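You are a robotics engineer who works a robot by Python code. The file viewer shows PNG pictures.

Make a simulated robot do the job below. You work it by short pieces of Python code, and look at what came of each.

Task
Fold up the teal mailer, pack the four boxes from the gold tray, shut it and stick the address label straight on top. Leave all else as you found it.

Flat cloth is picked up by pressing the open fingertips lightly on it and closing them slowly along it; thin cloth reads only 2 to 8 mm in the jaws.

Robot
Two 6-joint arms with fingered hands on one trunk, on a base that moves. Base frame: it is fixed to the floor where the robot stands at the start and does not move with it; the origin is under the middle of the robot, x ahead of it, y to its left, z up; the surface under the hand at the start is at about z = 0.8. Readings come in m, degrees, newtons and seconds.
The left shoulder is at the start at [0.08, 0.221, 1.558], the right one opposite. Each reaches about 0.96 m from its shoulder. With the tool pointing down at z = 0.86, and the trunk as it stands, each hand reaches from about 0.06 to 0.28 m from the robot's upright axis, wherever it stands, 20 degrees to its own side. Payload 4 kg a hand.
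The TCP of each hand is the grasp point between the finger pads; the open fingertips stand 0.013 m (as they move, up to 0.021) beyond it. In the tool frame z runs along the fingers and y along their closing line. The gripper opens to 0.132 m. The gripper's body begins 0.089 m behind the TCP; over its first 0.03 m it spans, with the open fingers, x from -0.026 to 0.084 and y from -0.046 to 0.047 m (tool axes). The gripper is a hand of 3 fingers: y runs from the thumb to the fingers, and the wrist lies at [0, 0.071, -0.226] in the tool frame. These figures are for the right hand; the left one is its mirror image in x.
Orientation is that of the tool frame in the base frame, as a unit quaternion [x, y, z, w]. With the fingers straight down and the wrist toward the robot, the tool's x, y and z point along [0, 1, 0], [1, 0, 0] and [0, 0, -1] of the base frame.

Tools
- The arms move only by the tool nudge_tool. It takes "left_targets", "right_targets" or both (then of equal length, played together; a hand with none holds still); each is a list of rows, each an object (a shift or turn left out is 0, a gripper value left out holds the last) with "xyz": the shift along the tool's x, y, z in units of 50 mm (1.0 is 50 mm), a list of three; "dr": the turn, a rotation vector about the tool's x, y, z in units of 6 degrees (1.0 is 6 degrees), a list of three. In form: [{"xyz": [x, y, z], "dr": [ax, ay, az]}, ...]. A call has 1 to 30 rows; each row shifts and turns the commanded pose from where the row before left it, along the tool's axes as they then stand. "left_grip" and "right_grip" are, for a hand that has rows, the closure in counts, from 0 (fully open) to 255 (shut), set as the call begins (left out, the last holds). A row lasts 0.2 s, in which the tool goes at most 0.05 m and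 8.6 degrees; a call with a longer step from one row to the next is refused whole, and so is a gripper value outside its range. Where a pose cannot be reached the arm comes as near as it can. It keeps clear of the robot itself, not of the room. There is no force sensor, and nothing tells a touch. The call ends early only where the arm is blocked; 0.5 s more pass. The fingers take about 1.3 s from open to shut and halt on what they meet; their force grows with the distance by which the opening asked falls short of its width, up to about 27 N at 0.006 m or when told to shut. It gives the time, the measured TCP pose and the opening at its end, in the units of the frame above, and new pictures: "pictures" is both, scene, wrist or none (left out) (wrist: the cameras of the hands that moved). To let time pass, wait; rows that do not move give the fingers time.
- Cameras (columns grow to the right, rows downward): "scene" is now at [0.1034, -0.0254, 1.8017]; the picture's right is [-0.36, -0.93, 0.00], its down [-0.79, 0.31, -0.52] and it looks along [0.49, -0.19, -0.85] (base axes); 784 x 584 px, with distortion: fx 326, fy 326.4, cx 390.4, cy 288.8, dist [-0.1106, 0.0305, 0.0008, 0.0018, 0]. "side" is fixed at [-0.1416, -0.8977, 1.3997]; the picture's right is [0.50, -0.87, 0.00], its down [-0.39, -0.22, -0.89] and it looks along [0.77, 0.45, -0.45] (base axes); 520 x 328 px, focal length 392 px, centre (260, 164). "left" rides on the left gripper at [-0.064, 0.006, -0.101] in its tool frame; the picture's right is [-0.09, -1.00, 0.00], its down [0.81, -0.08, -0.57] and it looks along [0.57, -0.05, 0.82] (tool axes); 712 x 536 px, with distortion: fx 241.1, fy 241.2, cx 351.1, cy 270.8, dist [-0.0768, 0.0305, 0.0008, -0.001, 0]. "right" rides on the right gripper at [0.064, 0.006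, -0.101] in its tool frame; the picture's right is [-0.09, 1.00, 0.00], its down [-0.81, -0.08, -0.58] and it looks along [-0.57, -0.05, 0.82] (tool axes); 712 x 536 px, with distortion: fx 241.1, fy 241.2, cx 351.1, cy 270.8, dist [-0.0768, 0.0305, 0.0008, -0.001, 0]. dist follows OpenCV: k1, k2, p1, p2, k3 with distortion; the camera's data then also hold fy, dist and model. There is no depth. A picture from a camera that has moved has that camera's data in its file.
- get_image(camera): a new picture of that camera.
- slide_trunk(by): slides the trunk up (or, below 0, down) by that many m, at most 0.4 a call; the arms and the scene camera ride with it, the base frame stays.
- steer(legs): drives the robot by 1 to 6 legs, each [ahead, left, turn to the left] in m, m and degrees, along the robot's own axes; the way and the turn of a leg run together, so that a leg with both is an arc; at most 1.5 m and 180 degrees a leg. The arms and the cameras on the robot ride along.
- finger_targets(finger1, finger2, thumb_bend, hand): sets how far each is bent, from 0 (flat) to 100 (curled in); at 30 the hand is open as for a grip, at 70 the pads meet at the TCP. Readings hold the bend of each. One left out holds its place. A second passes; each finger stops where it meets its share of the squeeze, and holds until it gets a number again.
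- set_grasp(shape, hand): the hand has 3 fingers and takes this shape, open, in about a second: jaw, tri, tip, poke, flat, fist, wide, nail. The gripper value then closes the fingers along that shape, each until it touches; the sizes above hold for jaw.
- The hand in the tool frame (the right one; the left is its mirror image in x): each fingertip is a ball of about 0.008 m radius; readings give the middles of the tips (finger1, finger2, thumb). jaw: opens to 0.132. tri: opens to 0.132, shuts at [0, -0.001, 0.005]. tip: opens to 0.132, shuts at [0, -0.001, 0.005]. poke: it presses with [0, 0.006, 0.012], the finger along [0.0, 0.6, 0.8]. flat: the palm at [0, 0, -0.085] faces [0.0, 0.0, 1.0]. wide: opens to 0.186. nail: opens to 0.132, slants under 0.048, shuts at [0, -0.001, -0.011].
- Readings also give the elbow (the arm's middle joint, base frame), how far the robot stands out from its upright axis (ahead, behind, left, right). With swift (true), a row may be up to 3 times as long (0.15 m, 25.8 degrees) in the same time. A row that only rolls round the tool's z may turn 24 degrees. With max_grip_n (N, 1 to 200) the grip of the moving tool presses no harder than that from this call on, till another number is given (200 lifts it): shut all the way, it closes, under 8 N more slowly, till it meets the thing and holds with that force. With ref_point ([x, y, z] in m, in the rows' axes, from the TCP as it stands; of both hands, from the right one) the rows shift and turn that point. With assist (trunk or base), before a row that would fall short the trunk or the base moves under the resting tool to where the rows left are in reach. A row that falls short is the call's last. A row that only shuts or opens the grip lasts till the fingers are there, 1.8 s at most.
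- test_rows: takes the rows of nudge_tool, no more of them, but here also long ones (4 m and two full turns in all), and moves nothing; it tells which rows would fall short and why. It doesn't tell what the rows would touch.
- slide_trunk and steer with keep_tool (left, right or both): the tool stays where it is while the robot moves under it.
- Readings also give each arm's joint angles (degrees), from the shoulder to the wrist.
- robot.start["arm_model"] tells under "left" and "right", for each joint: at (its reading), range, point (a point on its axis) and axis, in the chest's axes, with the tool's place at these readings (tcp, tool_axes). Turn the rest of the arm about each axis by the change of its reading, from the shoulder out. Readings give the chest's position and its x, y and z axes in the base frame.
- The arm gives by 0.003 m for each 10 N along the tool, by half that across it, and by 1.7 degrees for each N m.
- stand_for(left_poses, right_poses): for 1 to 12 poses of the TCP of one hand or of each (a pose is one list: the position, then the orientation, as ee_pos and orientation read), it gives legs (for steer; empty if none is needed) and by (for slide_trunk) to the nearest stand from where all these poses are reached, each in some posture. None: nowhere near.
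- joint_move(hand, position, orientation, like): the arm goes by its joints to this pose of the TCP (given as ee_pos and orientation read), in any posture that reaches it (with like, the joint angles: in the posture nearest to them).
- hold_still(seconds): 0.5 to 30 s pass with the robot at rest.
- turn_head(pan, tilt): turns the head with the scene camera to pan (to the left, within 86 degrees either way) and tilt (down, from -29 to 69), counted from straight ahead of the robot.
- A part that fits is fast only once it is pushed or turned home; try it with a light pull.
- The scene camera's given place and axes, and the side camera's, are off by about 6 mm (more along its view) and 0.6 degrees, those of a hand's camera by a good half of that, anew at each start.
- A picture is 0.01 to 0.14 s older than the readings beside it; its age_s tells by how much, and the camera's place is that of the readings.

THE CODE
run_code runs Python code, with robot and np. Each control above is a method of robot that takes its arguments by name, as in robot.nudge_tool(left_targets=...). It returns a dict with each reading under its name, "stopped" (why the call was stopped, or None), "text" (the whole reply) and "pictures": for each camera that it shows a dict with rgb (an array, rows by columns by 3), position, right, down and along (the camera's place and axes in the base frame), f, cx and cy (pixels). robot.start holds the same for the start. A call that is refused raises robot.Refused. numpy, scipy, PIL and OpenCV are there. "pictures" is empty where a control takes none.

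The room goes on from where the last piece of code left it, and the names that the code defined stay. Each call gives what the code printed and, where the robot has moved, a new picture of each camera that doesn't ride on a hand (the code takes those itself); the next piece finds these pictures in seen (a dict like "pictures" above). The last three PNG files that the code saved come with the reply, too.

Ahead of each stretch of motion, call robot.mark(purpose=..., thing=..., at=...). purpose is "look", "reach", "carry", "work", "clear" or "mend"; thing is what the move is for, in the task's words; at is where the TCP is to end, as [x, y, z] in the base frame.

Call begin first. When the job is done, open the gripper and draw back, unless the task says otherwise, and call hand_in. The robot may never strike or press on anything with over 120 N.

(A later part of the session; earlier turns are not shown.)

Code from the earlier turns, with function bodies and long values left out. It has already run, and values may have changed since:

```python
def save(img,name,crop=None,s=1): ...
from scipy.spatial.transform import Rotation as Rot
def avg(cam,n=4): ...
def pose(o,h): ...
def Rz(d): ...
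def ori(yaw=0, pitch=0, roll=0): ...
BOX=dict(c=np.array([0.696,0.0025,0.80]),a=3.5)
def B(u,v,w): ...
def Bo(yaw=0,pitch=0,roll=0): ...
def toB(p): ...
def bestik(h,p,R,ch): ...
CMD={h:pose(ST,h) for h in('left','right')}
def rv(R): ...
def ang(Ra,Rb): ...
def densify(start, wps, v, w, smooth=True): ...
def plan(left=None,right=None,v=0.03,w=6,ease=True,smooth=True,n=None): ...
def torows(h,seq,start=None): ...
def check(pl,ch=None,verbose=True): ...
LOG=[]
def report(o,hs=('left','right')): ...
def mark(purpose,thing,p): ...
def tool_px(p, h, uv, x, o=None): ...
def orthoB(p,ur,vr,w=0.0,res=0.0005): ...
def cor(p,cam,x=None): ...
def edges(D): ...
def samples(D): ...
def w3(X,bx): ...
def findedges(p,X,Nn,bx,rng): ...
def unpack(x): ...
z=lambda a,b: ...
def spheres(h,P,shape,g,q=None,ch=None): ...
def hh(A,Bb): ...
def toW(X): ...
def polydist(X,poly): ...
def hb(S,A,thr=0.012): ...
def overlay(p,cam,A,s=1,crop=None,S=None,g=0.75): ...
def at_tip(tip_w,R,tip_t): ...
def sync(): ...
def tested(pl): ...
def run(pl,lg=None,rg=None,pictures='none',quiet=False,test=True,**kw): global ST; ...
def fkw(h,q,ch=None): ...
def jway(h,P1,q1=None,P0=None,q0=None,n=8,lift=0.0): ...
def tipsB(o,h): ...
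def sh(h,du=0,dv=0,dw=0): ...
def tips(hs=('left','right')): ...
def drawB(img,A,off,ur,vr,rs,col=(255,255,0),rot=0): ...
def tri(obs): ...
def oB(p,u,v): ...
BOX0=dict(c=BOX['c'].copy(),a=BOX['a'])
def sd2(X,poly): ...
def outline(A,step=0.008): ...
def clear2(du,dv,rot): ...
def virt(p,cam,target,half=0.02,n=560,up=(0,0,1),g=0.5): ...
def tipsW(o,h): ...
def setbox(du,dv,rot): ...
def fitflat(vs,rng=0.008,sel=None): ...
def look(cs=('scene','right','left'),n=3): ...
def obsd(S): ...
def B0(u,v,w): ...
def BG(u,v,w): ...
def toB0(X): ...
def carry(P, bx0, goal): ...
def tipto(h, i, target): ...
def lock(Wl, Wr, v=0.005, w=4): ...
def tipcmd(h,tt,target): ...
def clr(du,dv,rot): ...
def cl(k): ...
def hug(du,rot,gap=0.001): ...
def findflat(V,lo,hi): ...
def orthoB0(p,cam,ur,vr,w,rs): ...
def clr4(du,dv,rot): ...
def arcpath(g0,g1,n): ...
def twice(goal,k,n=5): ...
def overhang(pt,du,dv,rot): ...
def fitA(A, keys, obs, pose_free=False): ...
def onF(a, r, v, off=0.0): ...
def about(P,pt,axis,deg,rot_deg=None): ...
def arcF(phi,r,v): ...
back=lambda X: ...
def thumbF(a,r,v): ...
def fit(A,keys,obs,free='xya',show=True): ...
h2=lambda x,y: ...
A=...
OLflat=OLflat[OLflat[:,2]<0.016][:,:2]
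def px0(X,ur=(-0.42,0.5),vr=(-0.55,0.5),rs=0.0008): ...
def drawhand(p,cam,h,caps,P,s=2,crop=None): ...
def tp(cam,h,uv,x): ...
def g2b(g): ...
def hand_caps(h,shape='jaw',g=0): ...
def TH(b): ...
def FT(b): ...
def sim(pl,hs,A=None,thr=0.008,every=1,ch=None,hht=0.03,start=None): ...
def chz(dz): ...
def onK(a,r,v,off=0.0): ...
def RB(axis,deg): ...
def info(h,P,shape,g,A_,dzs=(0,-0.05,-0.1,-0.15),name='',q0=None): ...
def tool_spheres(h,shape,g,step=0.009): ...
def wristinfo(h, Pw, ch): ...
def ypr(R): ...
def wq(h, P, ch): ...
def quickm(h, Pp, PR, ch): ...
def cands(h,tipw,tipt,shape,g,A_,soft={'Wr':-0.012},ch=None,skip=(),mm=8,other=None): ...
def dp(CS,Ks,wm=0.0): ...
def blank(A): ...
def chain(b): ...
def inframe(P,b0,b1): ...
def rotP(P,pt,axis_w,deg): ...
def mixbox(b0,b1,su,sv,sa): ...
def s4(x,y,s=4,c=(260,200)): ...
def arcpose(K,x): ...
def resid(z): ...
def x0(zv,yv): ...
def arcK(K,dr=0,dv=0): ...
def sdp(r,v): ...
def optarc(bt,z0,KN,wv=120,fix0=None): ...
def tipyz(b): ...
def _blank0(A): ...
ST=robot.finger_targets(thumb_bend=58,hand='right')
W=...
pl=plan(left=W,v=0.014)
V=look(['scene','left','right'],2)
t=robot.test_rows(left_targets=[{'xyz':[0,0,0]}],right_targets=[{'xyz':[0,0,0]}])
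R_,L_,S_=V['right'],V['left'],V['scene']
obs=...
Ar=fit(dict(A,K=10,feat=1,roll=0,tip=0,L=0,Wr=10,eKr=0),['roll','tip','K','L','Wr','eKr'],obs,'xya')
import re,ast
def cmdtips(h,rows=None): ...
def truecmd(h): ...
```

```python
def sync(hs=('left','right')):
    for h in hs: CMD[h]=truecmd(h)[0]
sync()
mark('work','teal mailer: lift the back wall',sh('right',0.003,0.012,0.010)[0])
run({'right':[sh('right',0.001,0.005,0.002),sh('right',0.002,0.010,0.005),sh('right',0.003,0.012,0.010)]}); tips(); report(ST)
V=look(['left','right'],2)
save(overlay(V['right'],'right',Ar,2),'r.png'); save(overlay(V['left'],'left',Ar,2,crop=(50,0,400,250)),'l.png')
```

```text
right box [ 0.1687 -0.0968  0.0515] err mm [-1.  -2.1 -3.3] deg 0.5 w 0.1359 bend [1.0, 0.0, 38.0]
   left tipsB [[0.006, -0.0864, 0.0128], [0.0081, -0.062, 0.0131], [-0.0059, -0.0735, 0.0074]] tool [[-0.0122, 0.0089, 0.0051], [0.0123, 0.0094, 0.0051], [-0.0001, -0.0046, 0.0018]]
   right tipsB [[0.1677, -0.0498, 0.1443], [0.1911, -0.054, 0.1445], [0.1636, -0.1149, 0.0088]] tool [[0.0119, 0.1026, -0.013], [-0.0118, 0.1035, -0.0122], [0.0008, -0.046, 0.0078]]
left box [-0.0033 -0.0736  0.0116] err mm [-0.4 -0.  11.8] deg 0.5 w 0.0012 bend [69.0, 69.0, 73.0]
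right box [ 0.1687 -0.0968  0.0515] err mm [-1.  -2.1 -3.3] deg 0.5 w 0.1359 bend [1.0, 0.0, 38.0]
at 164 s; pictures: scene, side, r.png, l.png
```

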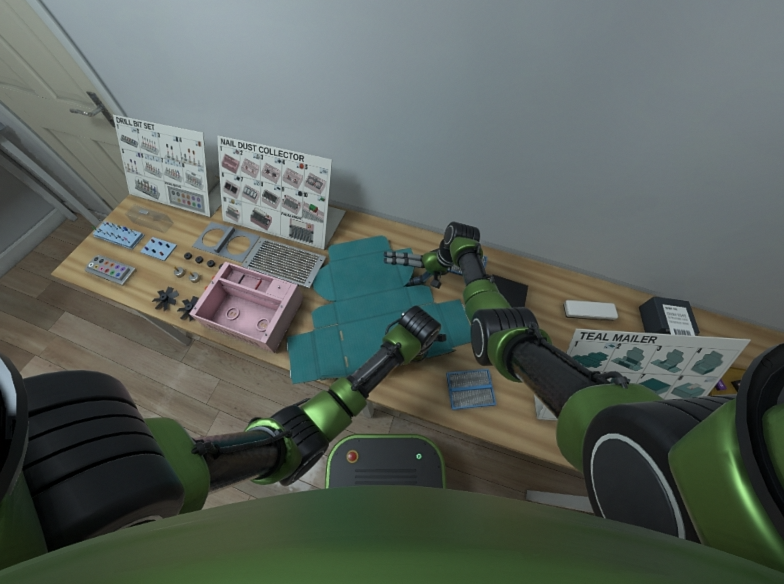

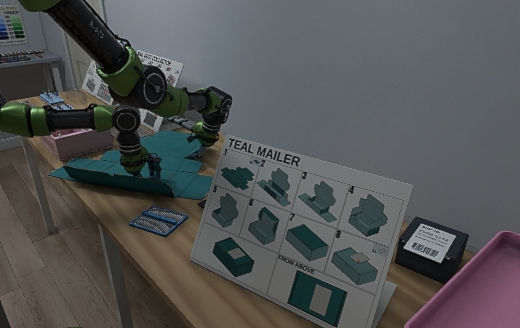

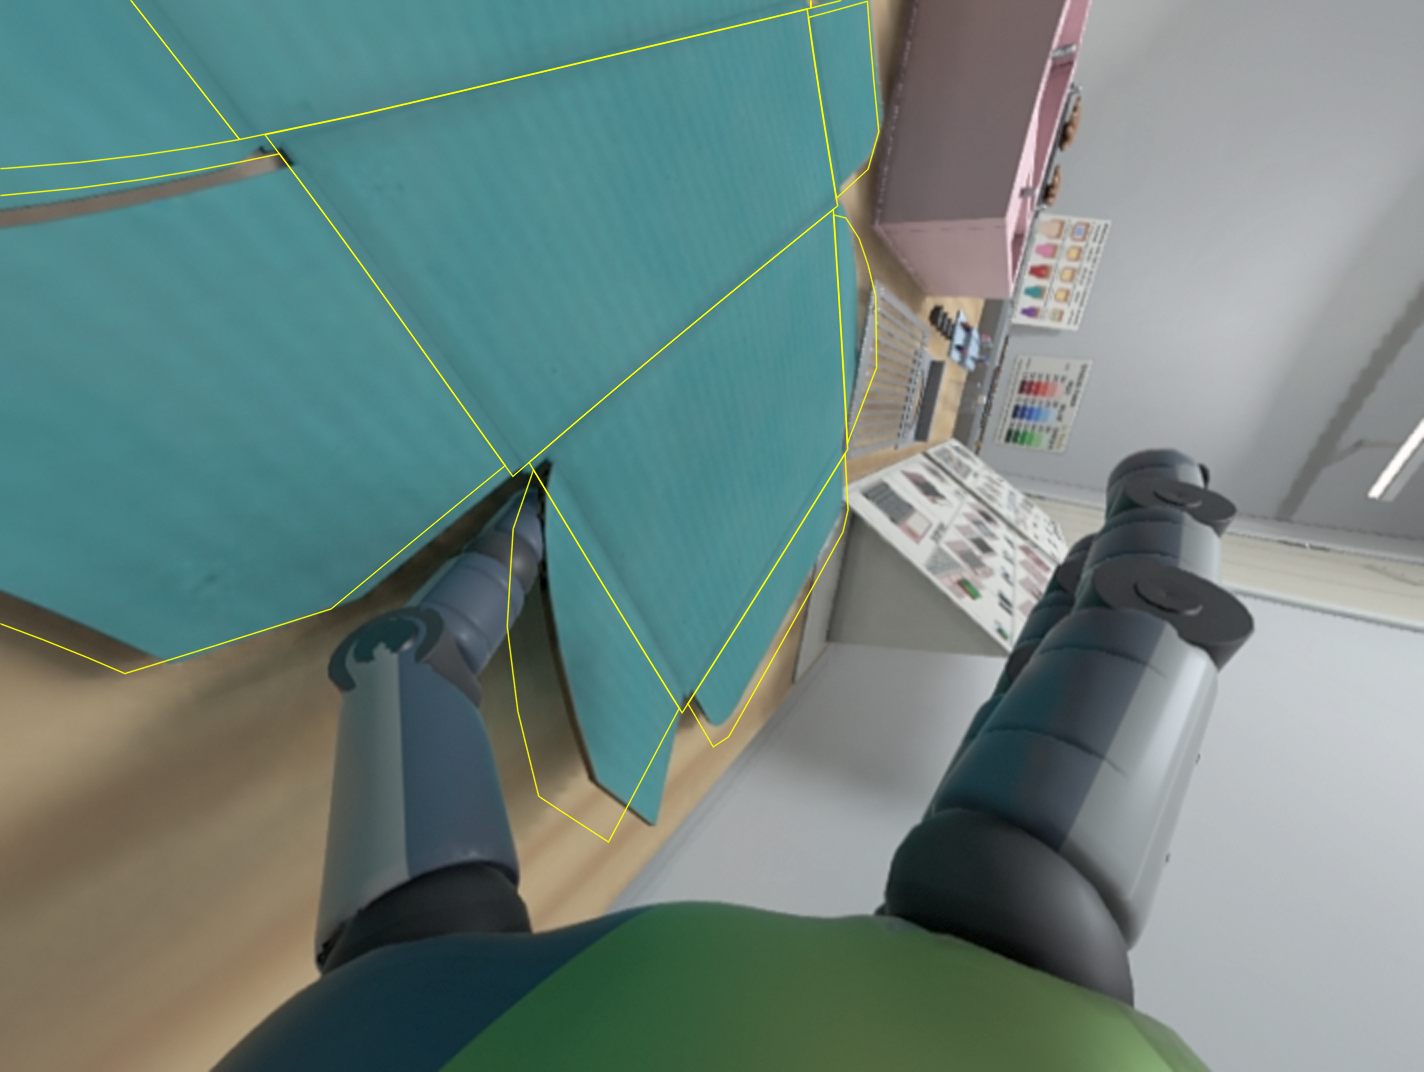

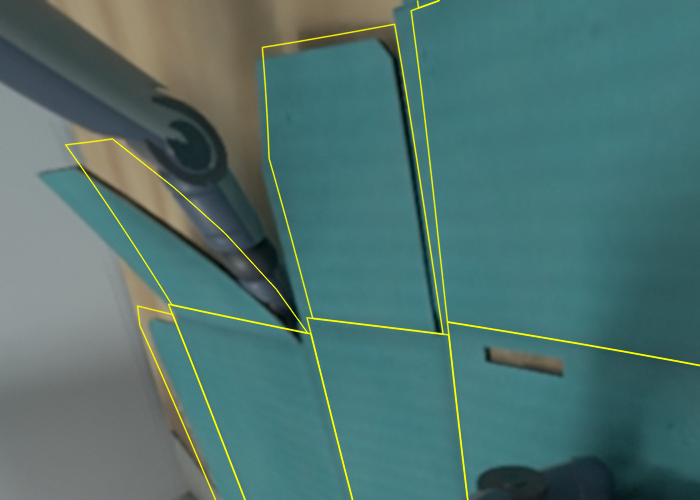

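```python
V['scene']=avg('scene',8); V['side']=avg('side',8); V['right']=avg('right',4); V['left']=avg('left',4)
tg=B(0.24,0.165,0.01)
a=virt(V['scene'],'scene',tg,0.08,g=0.7); b=virt(V['side'],'side',tg,0.08,g=0.6); c=virt(V['right'],'right',tg,0.08,g=0.7); d=virt(V['left'],'left',tg,0.08,g=0.7)
save(np.vstack([np.hstack([a,b]),np.hstack([c,d])]),'a.png')
```

```text
at 164 s; pictures: a.png
```

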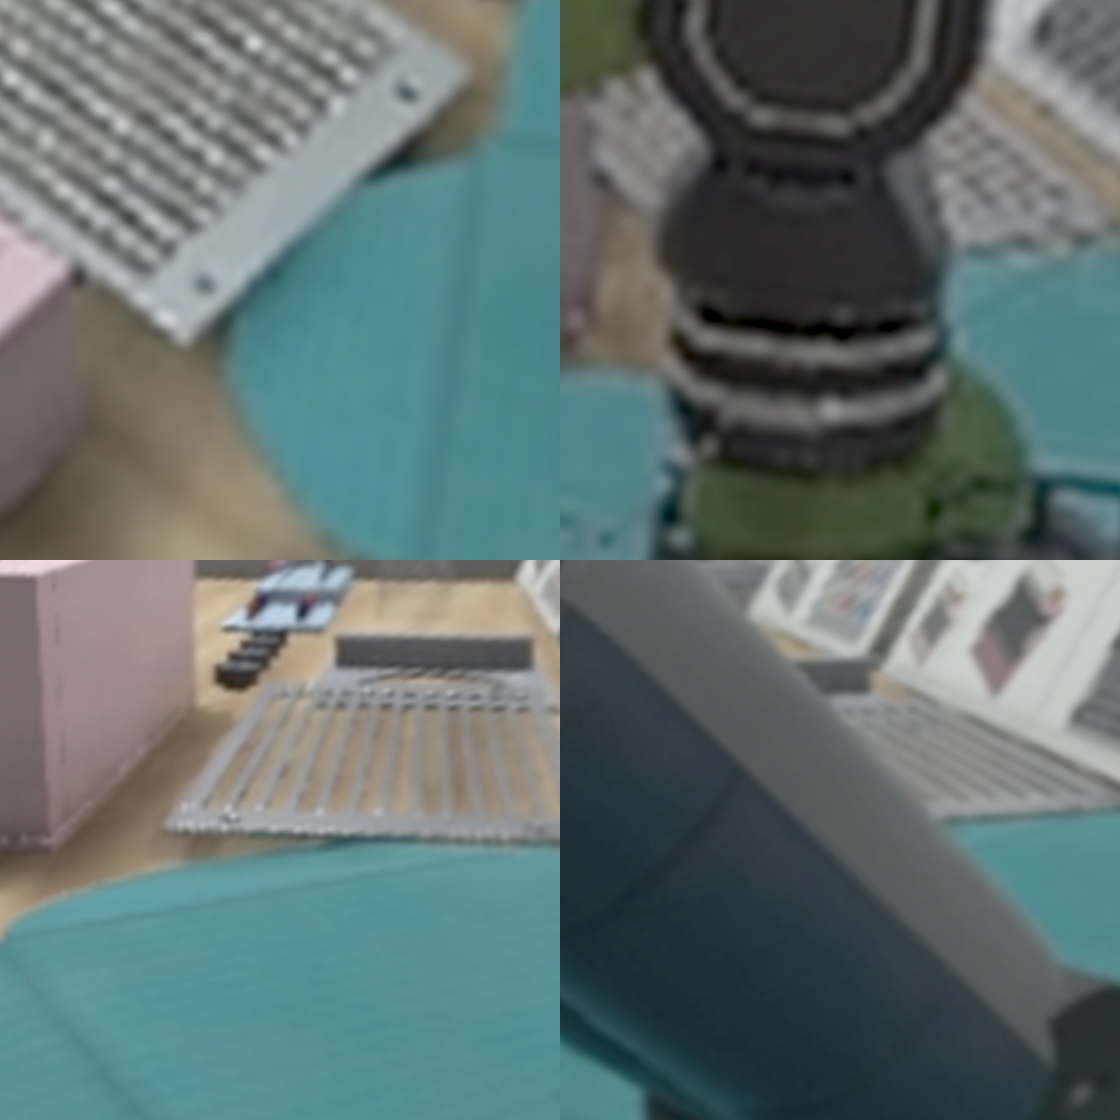

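```python
Wl=[sh('left',0,0,0.006),sh('left',-0.003,0,0.016),sh('left',-0.012,0,0.026),sh('left',-0.03,0,0.026),sh('left',-0.052,-0.002,0.026)]
Wr=[sh('right',0,-0.001,-0.005),sh('right',0,-0.002,-0.006),sh('right',0,-0.002,-0.006),sh('right',-0.003,-0.005,-0.006),sh('right',-0.014,-0.014,-0.006)]
pl=lock(Wl,Wr,v=0.008)
sim(pl,{'left':('jaw',250,250),'right':('jaw',0,(0,50))},Ar,thr=0.004,hht=0.03)
mark('mend','teal mailer: draw the wing out from under the grille',Wl[-1][0])
run(pl); tips()
V=look(['scene','left','right'],3)
save(overlay(V['right'],'right',Ar,2),'r.png'); save(overlay(V['scene'],'scene',Ar,4,crop=(260,200,540,420)),'s.png'); save(overlay(V['left'],'left',Ar,2),'l.png')
```

```text
left rows 11 min margin 22 max err 0.0002 max joint step 2 end q [-50.   3.   0.  88.   3. -93.  59.]
right rows 11 min margin 37 max err 0.0000 max joint step 4 end q [ -1.  31.   0.  45.  18. -76. -93.]
0  L{base: (-7, th2), F: (0, palm), TABLE: (-10, th2)} R{L: (-1, th2), Wr: (-6, th2)}
1  L{base: (-5, th2), F: (3, palm), TABLE: (-5, th2)} R{L: (0, th2), Wr: (-6, th2), TABLE: (6, th2)}
2  L{base: (0, th2), TABLE: (0, th2)} R{L: (0, th2), Wr: (-5, th2), TABLE: (5, th2)}
3  L{TABLE: (5, th2)} R{L: (0, th2), Wr: (-5, th2), TABLE: (5, th2)}
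4  L{F: (4, th0)} R{L: (0, th2), Wr: (-5, th2), TABLE: (5, th2)}
5  L{F: (-2, th0)} R{L: (1, th2), Wr: (-5, th2), TABLE: (5, th2)}
6  L{F: (-7, th0)} R{L: (2, th2), eKr: (3, th1), Wr: (-5, th2), TABLE: (5, th2)}
7  L{F: (-12, th0)} R{L: (3, th2), eKr: (2, th1), Wr: (-5, th2), TABLE: (5, th2)}
8  L{F: (-8, th1)} R{eKr: (-1, th1), Wr: (-4, th2), TABLE: (5, th2)}
9  L{F: (-8, th1)} R{eKr: (-4, th1), Wr: (-2, th2), TABLE: (5, th2)}
10  L{F: (-8, th1)} R{eKr: (-6, th1), Wr: (1, th2), TABLE: (5, th2)}
left box [-0.0543 -0.0757  0.0268] err mm [ 0.7 -0.1  1. ] deg 0.3 w 0.0018 bend [69.0, 69.0, 69.0]
right box [ 0.1562 -0.1091  0.0477] err mm [ 0.5 -0.3 -1.1] deg 0.3 w 0.1227 bend [1.0, 0.0, 67.0]
   left tipsB [[-0.045, -0.0886, 0.0278], [-0.0428, -0.0642, 0.0282], [-0.061, -0.075, 0.0154]] tool [[-0.0122, 0.0089, 0.0051], [0.0123, 0.0094, 0.0051], [0.0001, -0.0121, 0.0052]]
   right tipsB [[0.1552, -0.0631, 0.141], [0.1786, -0.0672, 0.1412], [0.1547, -0.1157, 0.0134]] tool [[0.0119, 0.1026, -0.013], [-0.0118, 0.1035, -0.0122], [-0.0003, -0.0325, 0.0128]]
at 167 s; pictures: scene, side, r.png, s.png, l.png
```

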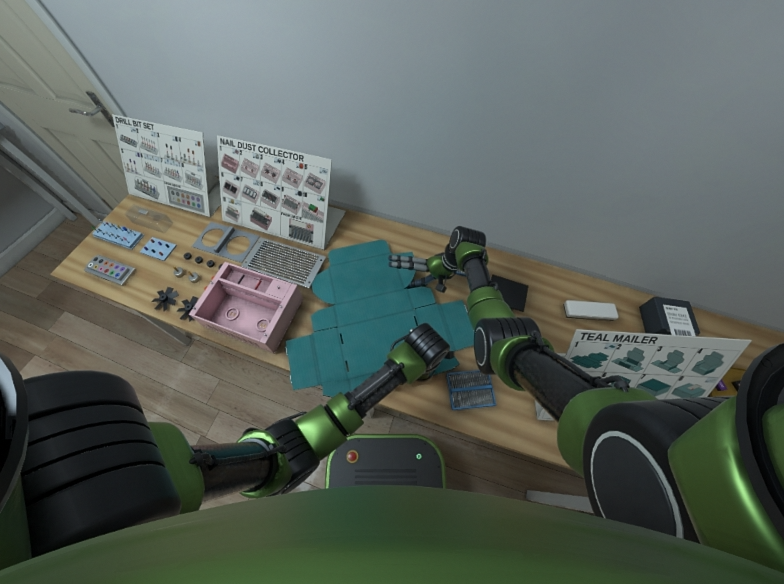

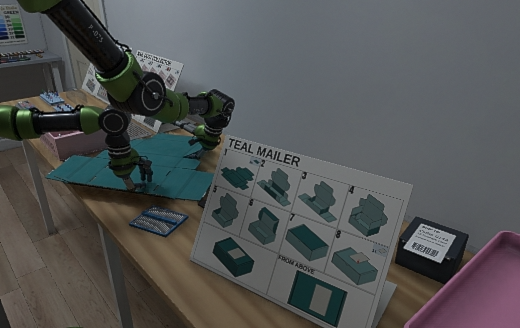

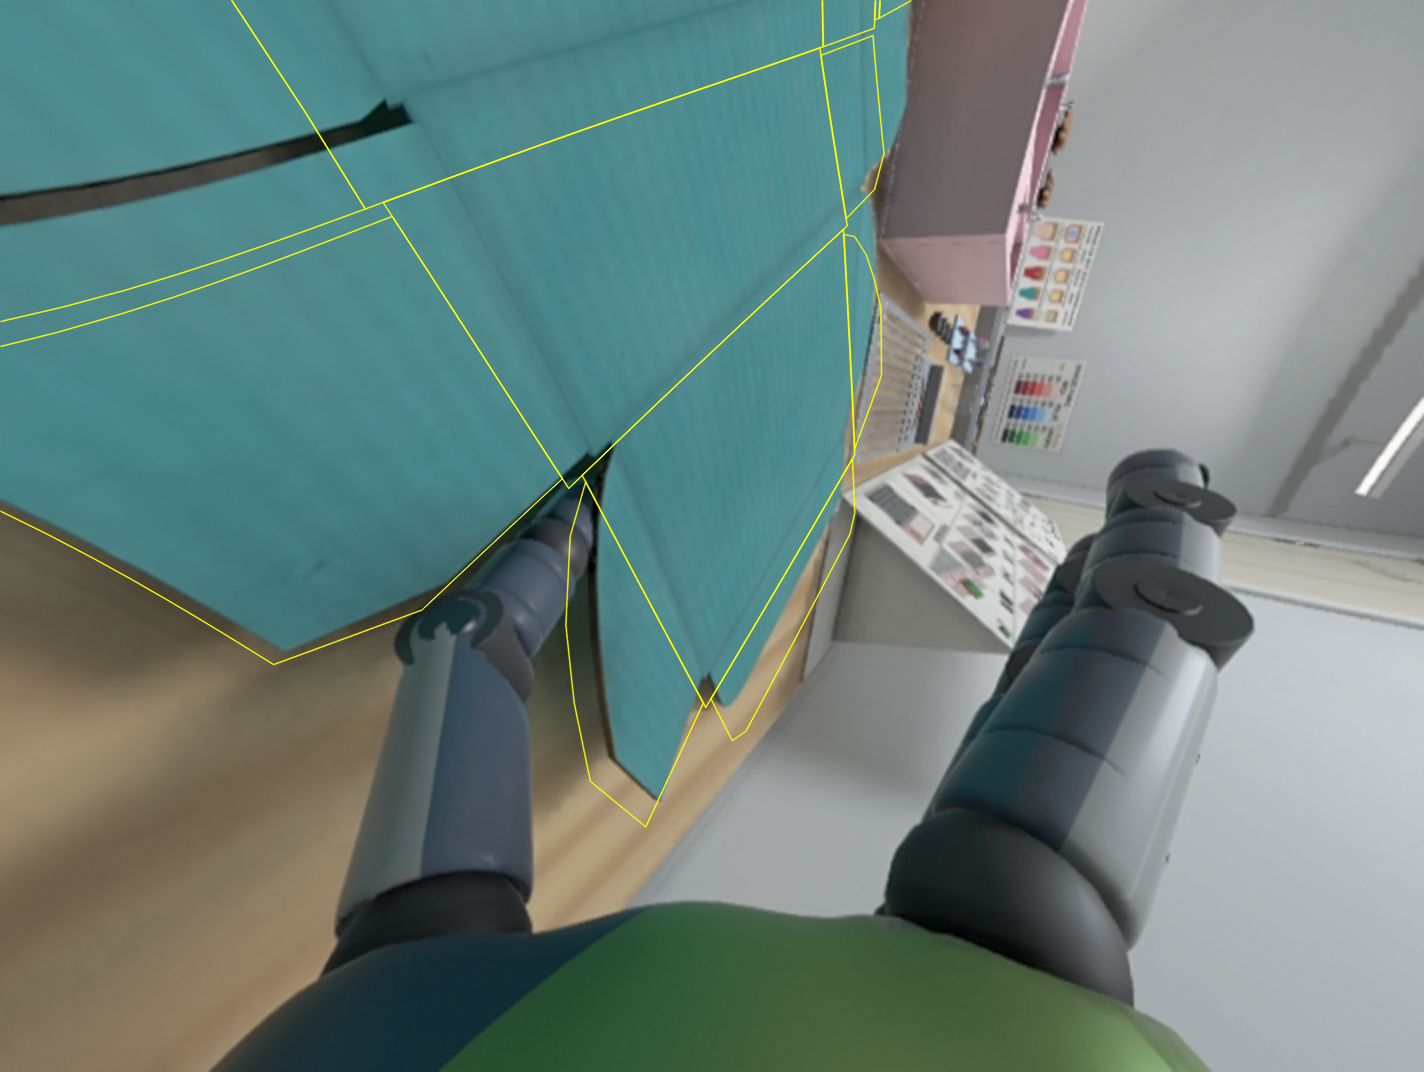

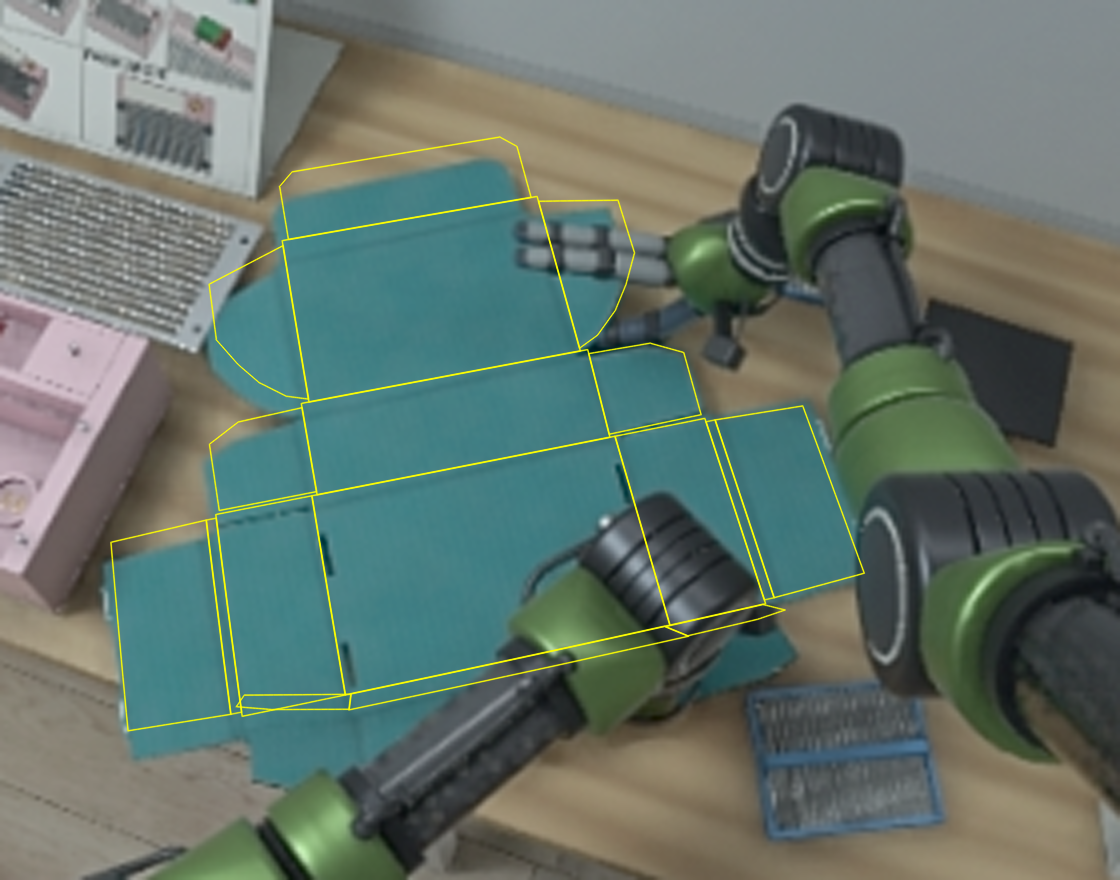

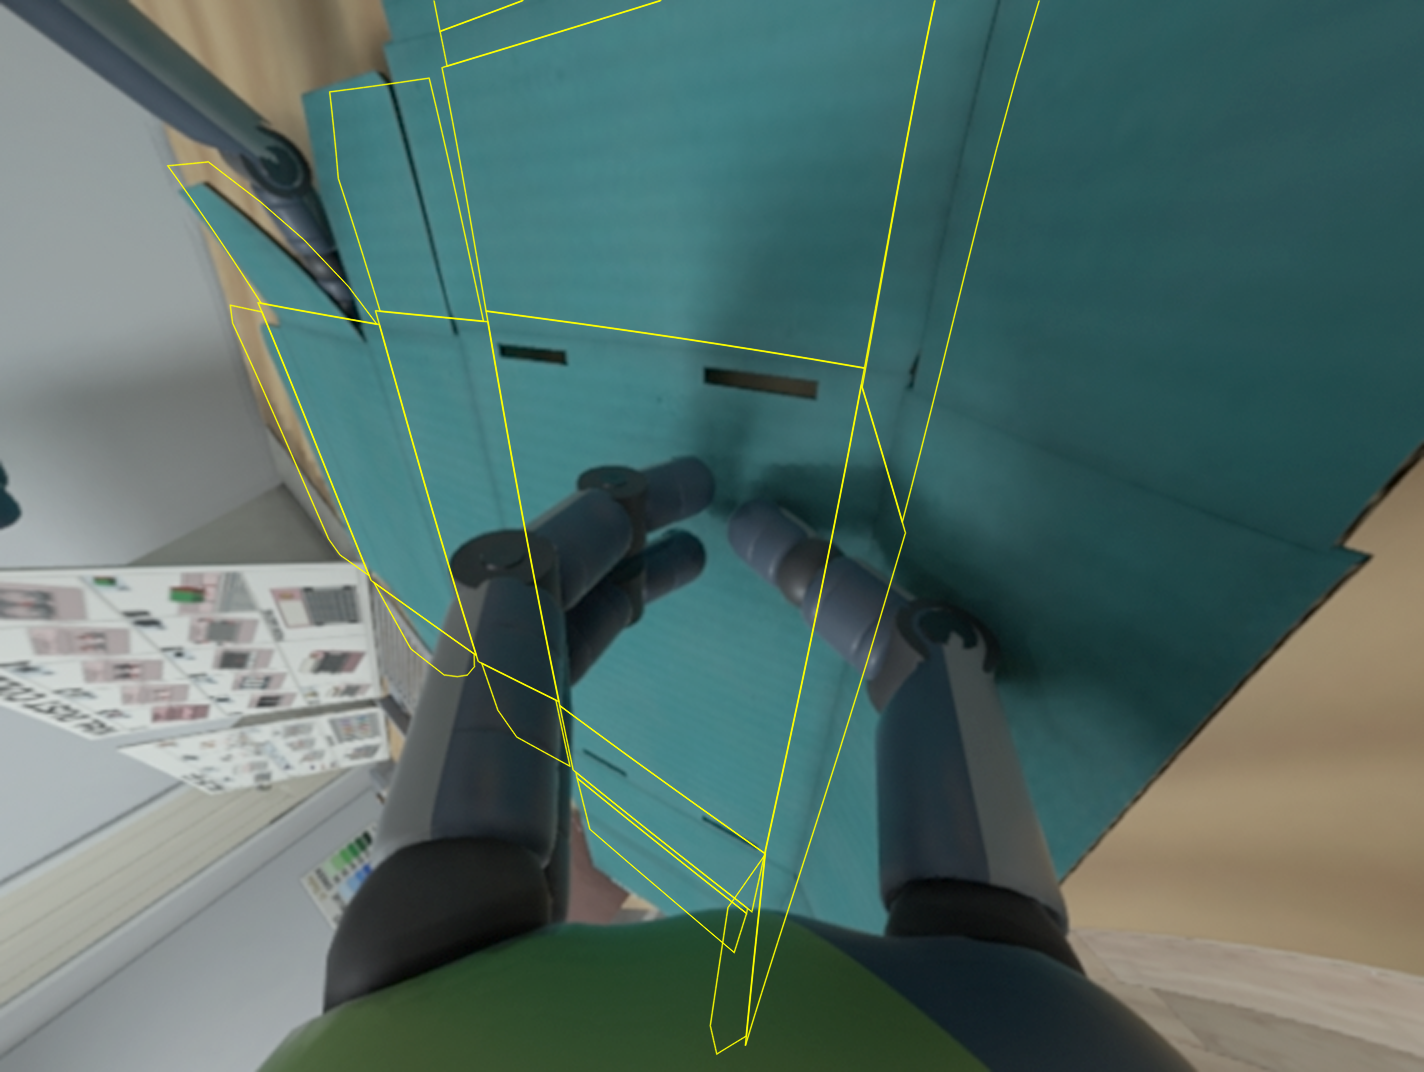

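```python
W=[sh('left',0.004,0,0.02),sh('left',0.0,0,0.05),sh('left',-0.008,0.004,0.082)]
mark('mend','teal mailer: take the front wall again',W[-1][0])
run(plan(left=W,v=0.018,ease=False))
W=[(B(-0.112,-0.05,0.118),Bo(0,36,0))]
pl=plan(left=W,v=0.02); check(pl)
run(pl,lg=140); tips()
V=look(['scene','left','right'],3)
save(overlay(V['right'],'right',Ar,2),'r.png'); save(overlay(V['scene'],'scene',Ar,4,crop=(260,200,540,420)),'s.png'); save(overlay(V['left'],'left',Ar,2),'l.png')
```

```text
left box [-0.0623 -0.0736  0.1072] err mm [ 0.6 -2.1 -0.6] deg 0.2 w 0.0015 bend [69.0, 69.0, 69.0]
left rows 4 min margin 7 max err 0.0002 max joint step 3 end q [ -57.   -3.    0.  109.    4. -108.   71.]
left box [-0.1109 -0.0513  0.1179] err mm [ 1.1 -1.3 -0.1] deg 0.2 w 0.0584 bend [52.0, 52.0, 52.0]
   left tipsB [[-0.0781, -0.064, 0.1353], [-0.077, -0.0393, 0.1365], [-0.1394, -0.0516, 0.0919]] tool [[-0.0126, 0.0368, 0.0052], [0.0121, 0.0383, 0.0049], [-0.0004, -0.0384, 0.0042]]
   right tipsB [[0.1553, -0.0629, 0.1412], [0.1787, -0.067, 0.1413], [0.155, -0.1139, 0.0181]] tool [[0.0119, 0.1026, -0.013], [-0.0118, 0.1035, -0.0122], [0.0, -0.0277, 0.0117]]
at 170 s; pictures: scene, side, r.png, s.png, l.png
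```

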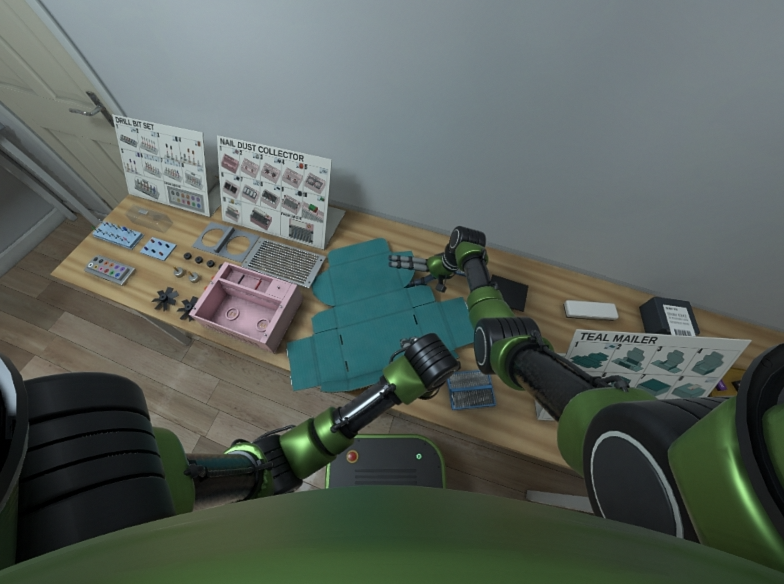

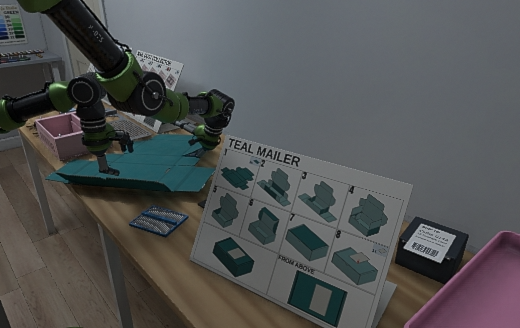

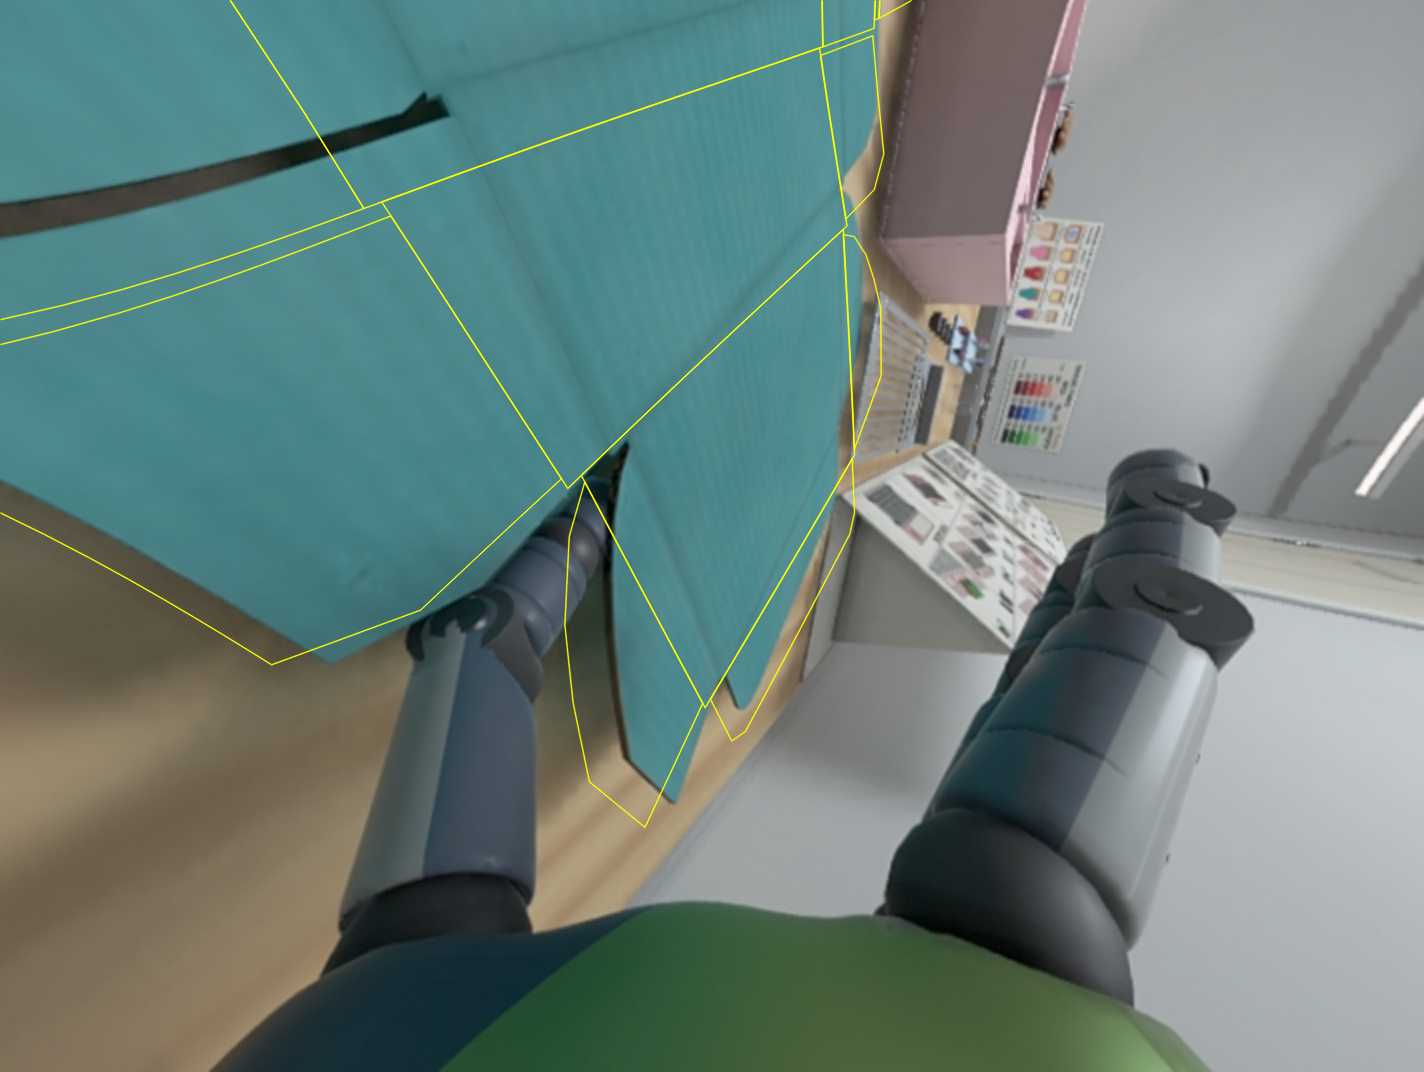

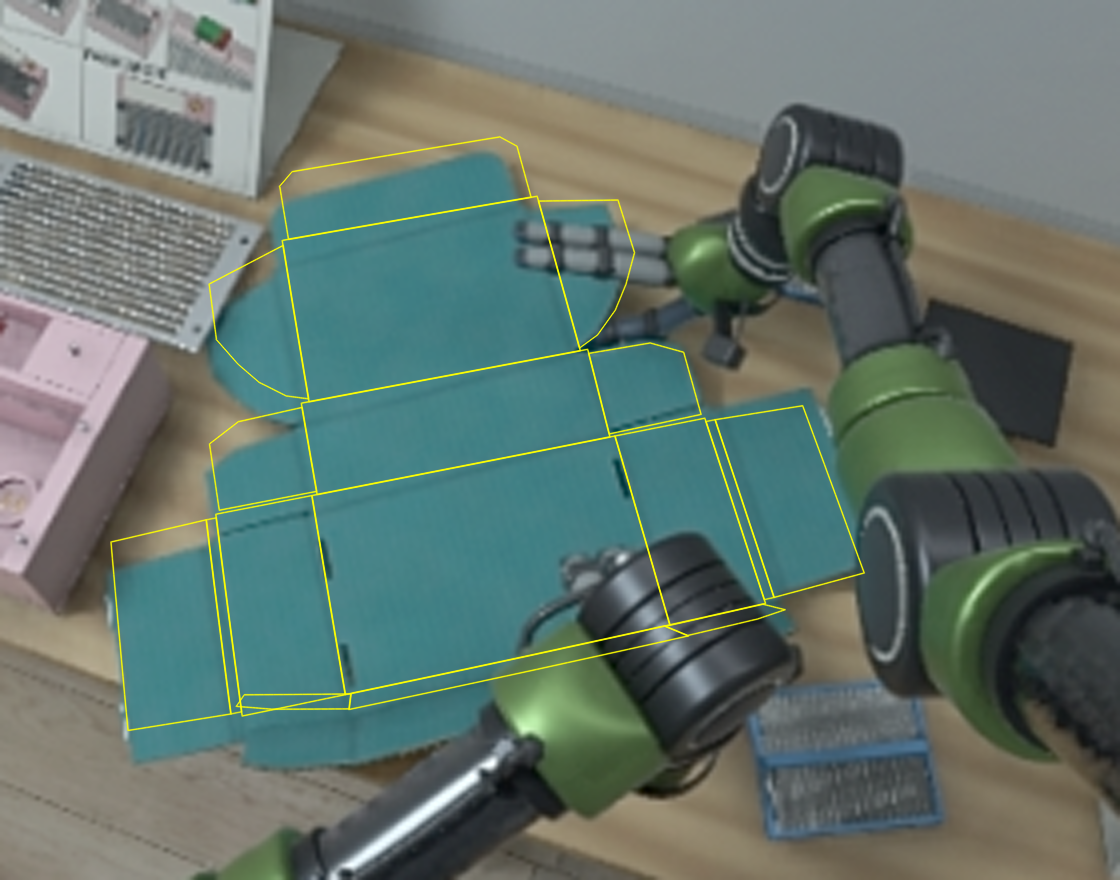

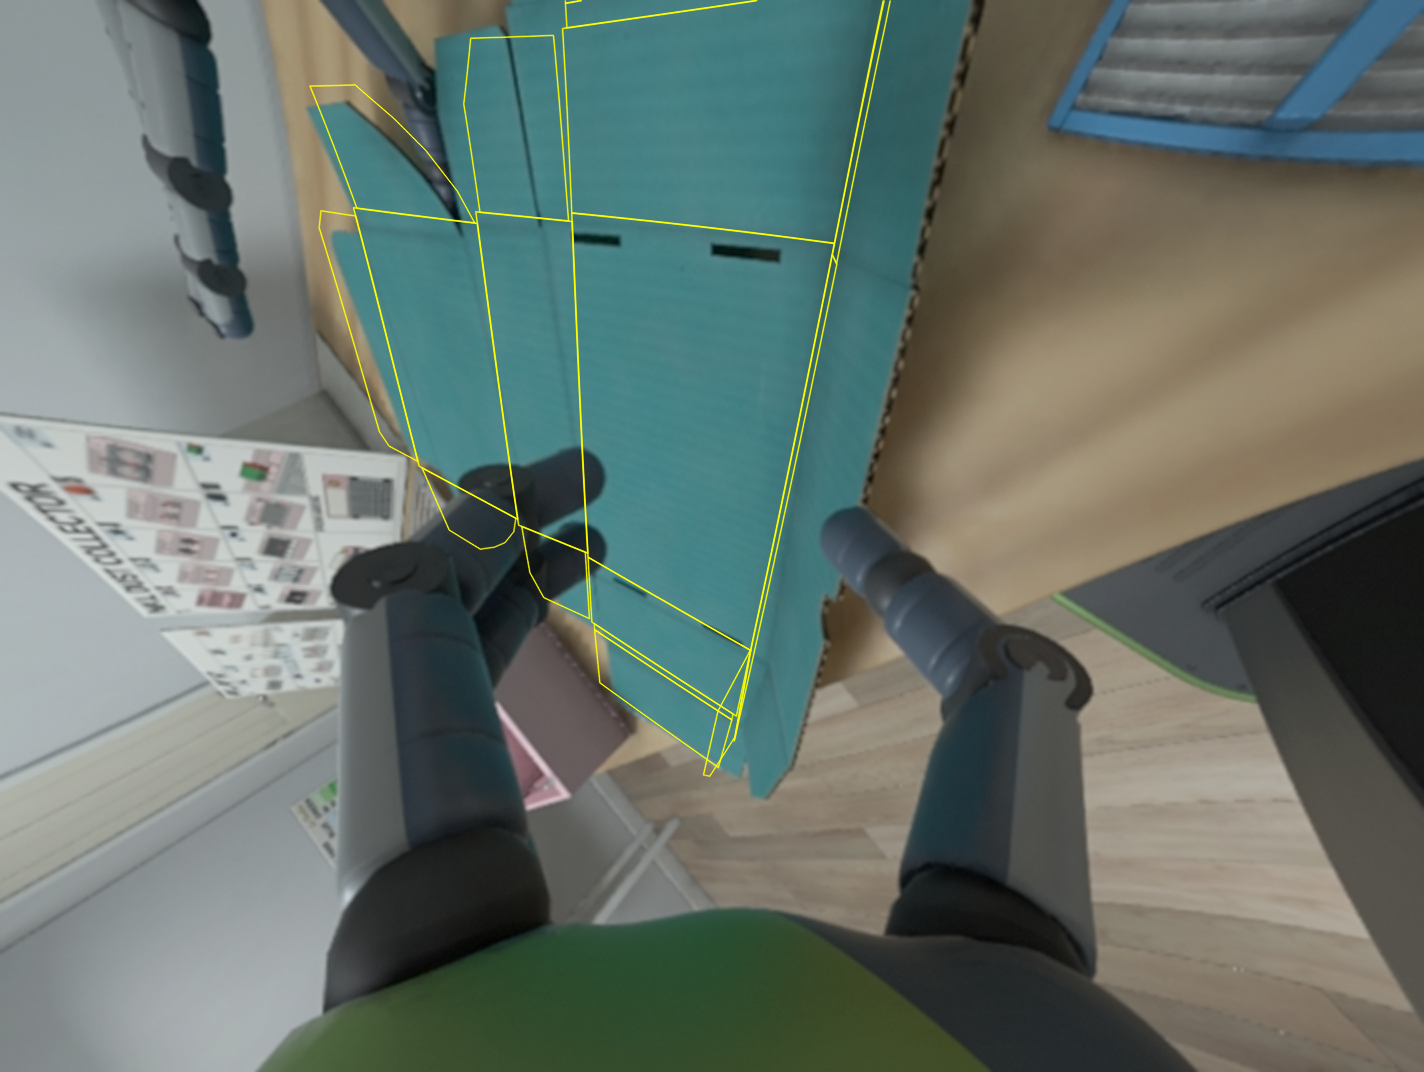

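```python
R_,L_,S_=V['right'],V['left'],V['scene']
obs=[('right',R_,('eKr',2),h2(333,662)),('right',R_,('eKr',0),h2(455,116)),('right',R_,('Wr',5),h2(676,802)),('right',R_,('Wr',4),h2(627,757)),('right',R_,('Wr',0),h2(629,445)),
('left',L_,('slotKr',0),h2(620,246)),('left',L_,('slotKr',1),h2(573,243)),('left',L_,('slotFr',0),h2(712,256)),('left',L_,('slotFr',1),h2(780,262)),('left',L_,('slotKl',0),h2(645,595)),('left',L_,('T',0),h2(352,232)),('left',L_,('eKr',0),h2(540,225)),('left',L_,('eKr',2),h2(437,40)),('left',L_,('Wr',5),h2(306,107)),('left',L_,('Wr',4),h2(347,102)),
('left',L_,('F',1),h2(917,290)),('left',L_,('F',1,2),h2(866,490)),('left',L_,('F',1,2),h2(826,650)),('left',L_,('eFl',2),h2(768,797)),
('scene',S_,('Il',1),s4(134,763)),('scene',S_,('Il',2),s4(108,574)),('scene',S_,('Ir',2),s4(810,390))]
Ar=fit(dict(Ar,feat=1,F=45,roll=-3,tip=3),['roll','tip','K','L','Wr','F','eFl'],obs,'xya')
Ar.pop('feat'); tips()
Pn=blank(Ar); print(Pn['Wl'].round(3)); print(Pn['F'].round(3))
o_=toB0(BOX['c']); OL=outline(Ar); OL=OL[OL[:,2]<0.03][:,:2]
print({k:round(v*1000) for k,v in clear2(o_[0],o_[1],BOX['a']-BOX0['a']).items()})
OL=OLflat
for du,dv,rot in [(-0.10,0.005,6),(-0.10,0.006,4),(-0.105,0.005,6),(-0.105,0.008,5),(-0.1,0.004,7)]:
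    c=clear2(du,dv,rot); print((du,dv,rot),{k:round(v*1000) for k,v in c.items() if v<0.06},'oh',round(overhang((-0.071,0.269),du,dv,rot)*1000))
save(virt(avg('scene',8),'scene',B(0.24,0.165,0.01),0.08,g=0.7),'a.png')
```

```text
{'roll': -4.1, 'tip': 3.7, 'K': -4.5, 'L': 1.8, 'Wr': 11.0, 'F': 55.4, 'eFl': 3.3} box [-0.0914  0.0165  0.    ] 11.11 res [ 0.9  0.2  1.1 -0.1 -0.6  2.  -0.8  2.4 -2.8  0.9  2.   0.8  0.5  0.4
  2.2 -0.2  3.2  0.2  1.4 -1.2  0.9  2.   0.6  3.2 -1.2  0.8 -0.4  0.2
 -0.5  0.3 -0.4 -0.2  0.6 -0.  -0.  -0.8  0.9  0.7  0.4 -0.1 -0.4 -0.5]
   left tipsB [[-0.0664, -0.0628, 0.1353], [-0.0644, -0.0381, 0.1365], [-0.1273, -0.0483, 0.0919]] tool [[-0.0126, 0.0368, 0.0052], [0.0121, 0.0383, 0.0049], [-0.0004, -0.0384, 0.0042]]
   right tipsB [[0.1669, -0.0695, 0.1412], [0.1902, -0.0744, 0.1413], [0.1649, -0.1204, 0.0181]] tool [[0.0119, 0.1026, -0.013], [-0.0118, 0.1035, -0.0122], [0.0, -0.0277, 0.0117]]
[[0.153 0.108 0.01 ]
 [0.159 0.125 0.009]
 [0.175 0.144 0.007]
 [0.194 0.158 0.007]
 [0.219 0.172 0.006]
 [0.271 0.172 0.007]
 [0.295 0.108 0.012]]
[[-0.077 -0.113  0.016]
 [-0.122 -0.109  0.073]
 [-0.122  0.118  0.057]
 [-0.077  0.114  0.   ]]
{'pink': 19, 'grille': -11, 'cardL': 23, 'filtF': 50, 'pad1': 18, 'pad2': 130, 'filtB': 129, 'cardR': 154, 'wall': 92}
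(-0.1, 0.005, 6) {'pink': 26, 'grille': 16, 'cardL': 57, 'filtF': 26, 'pad1': 4} oh 34
(-0.1, 0.006, 4) {'pink': 23, 'grille': 21, 'filtF': 20, 'pad1': 7, 'filtB': 60} oh 28
(-0.105, 0.005, 6) {'pink': 28, 'grille': 18, 'cardL': 59, 'filtF': 21, 'pad1': 5} oh 39
(-0.105, 0.008, 5) {'pink': 24, 'grille': 18, 'filtF': 18, 'pad1': 8} oh 36
(-0.1, 0.004, 7) {'pink': 28, 'grille': 15, 'cardL': 54, 'filtF': 29, 'pad1': 3} oh 37
at 170 s; pictures: a.png
```

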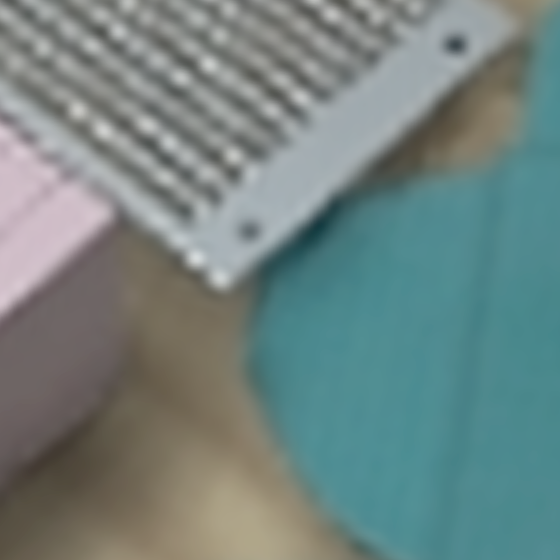

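```python
Rp=RB((1,0,0),-4)@Bo(0,37,0)
W=[(B(-0.132,-0.055,0.09),Rp),(B(-0.106,-0.058,0.047),Rp)]
pl=plan(left=W,v=0.018)
sim(pl,{'left':('jaw',140,140),'right':('jaw',0,(0,55))},Ar,thr=0.012)
mark('mend','teal mailer: pinch the front wall',W[-1][0])
run(pl); run({'left':[CMD['left']]},lg=255); tips()
V=look(['scene','left','right'],2)
save(overlay(V['left'],'left',Ar,2),'l.png'); save(overlay(V['right'],'right',Ar,1),'r.png')
```

```text
left rows 6 min margin 10 max err 0.0000 max joint step 4 end q [-58.  -4.   0.  99.   4. -92.  73.]
0  HH(0.0174, wrist, fore)
1  HH(0.0214, wrist, fore)
2  HH(0.0282, wrist, fore)
left box [-0.1053 -0.059   0.0472] err mm [ 0.7 -1.   0.2] deg 0.1 w 0.0584 bend [52.0, 52.0, 52.0]
left box [-0.105  -0.0592  0.0474] err mm [ 1.  -1.2  0.4] deg 0.1 w 0.0006 bend [70.0, 70.0, 72.0]
   left tipsB [[-0.0952, -0.0707, 0.0487], [-0.0964, -0.0475, 0.0477], [-0.1081, -0.0598, 0.0418]] tool [[-0.0116, 0.0081, 0.0055], [0.0116, 0.0076, 0.0043], [-0.0002, -0.0058, 0.0026]]
   right tipsB [[0.1668, -0.0693, 0.1411], [0.19, -0.0742, 0.1412], [0.1647, -0.1204, 0.0181]] tool [[0.0119, 0.1026, -0.013], [-0.0118, 0.1035, -0.0122], [0.0, -0.0277, 0.0117]]
at 175 s; pictures: scene, side, l.png, r.png
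```

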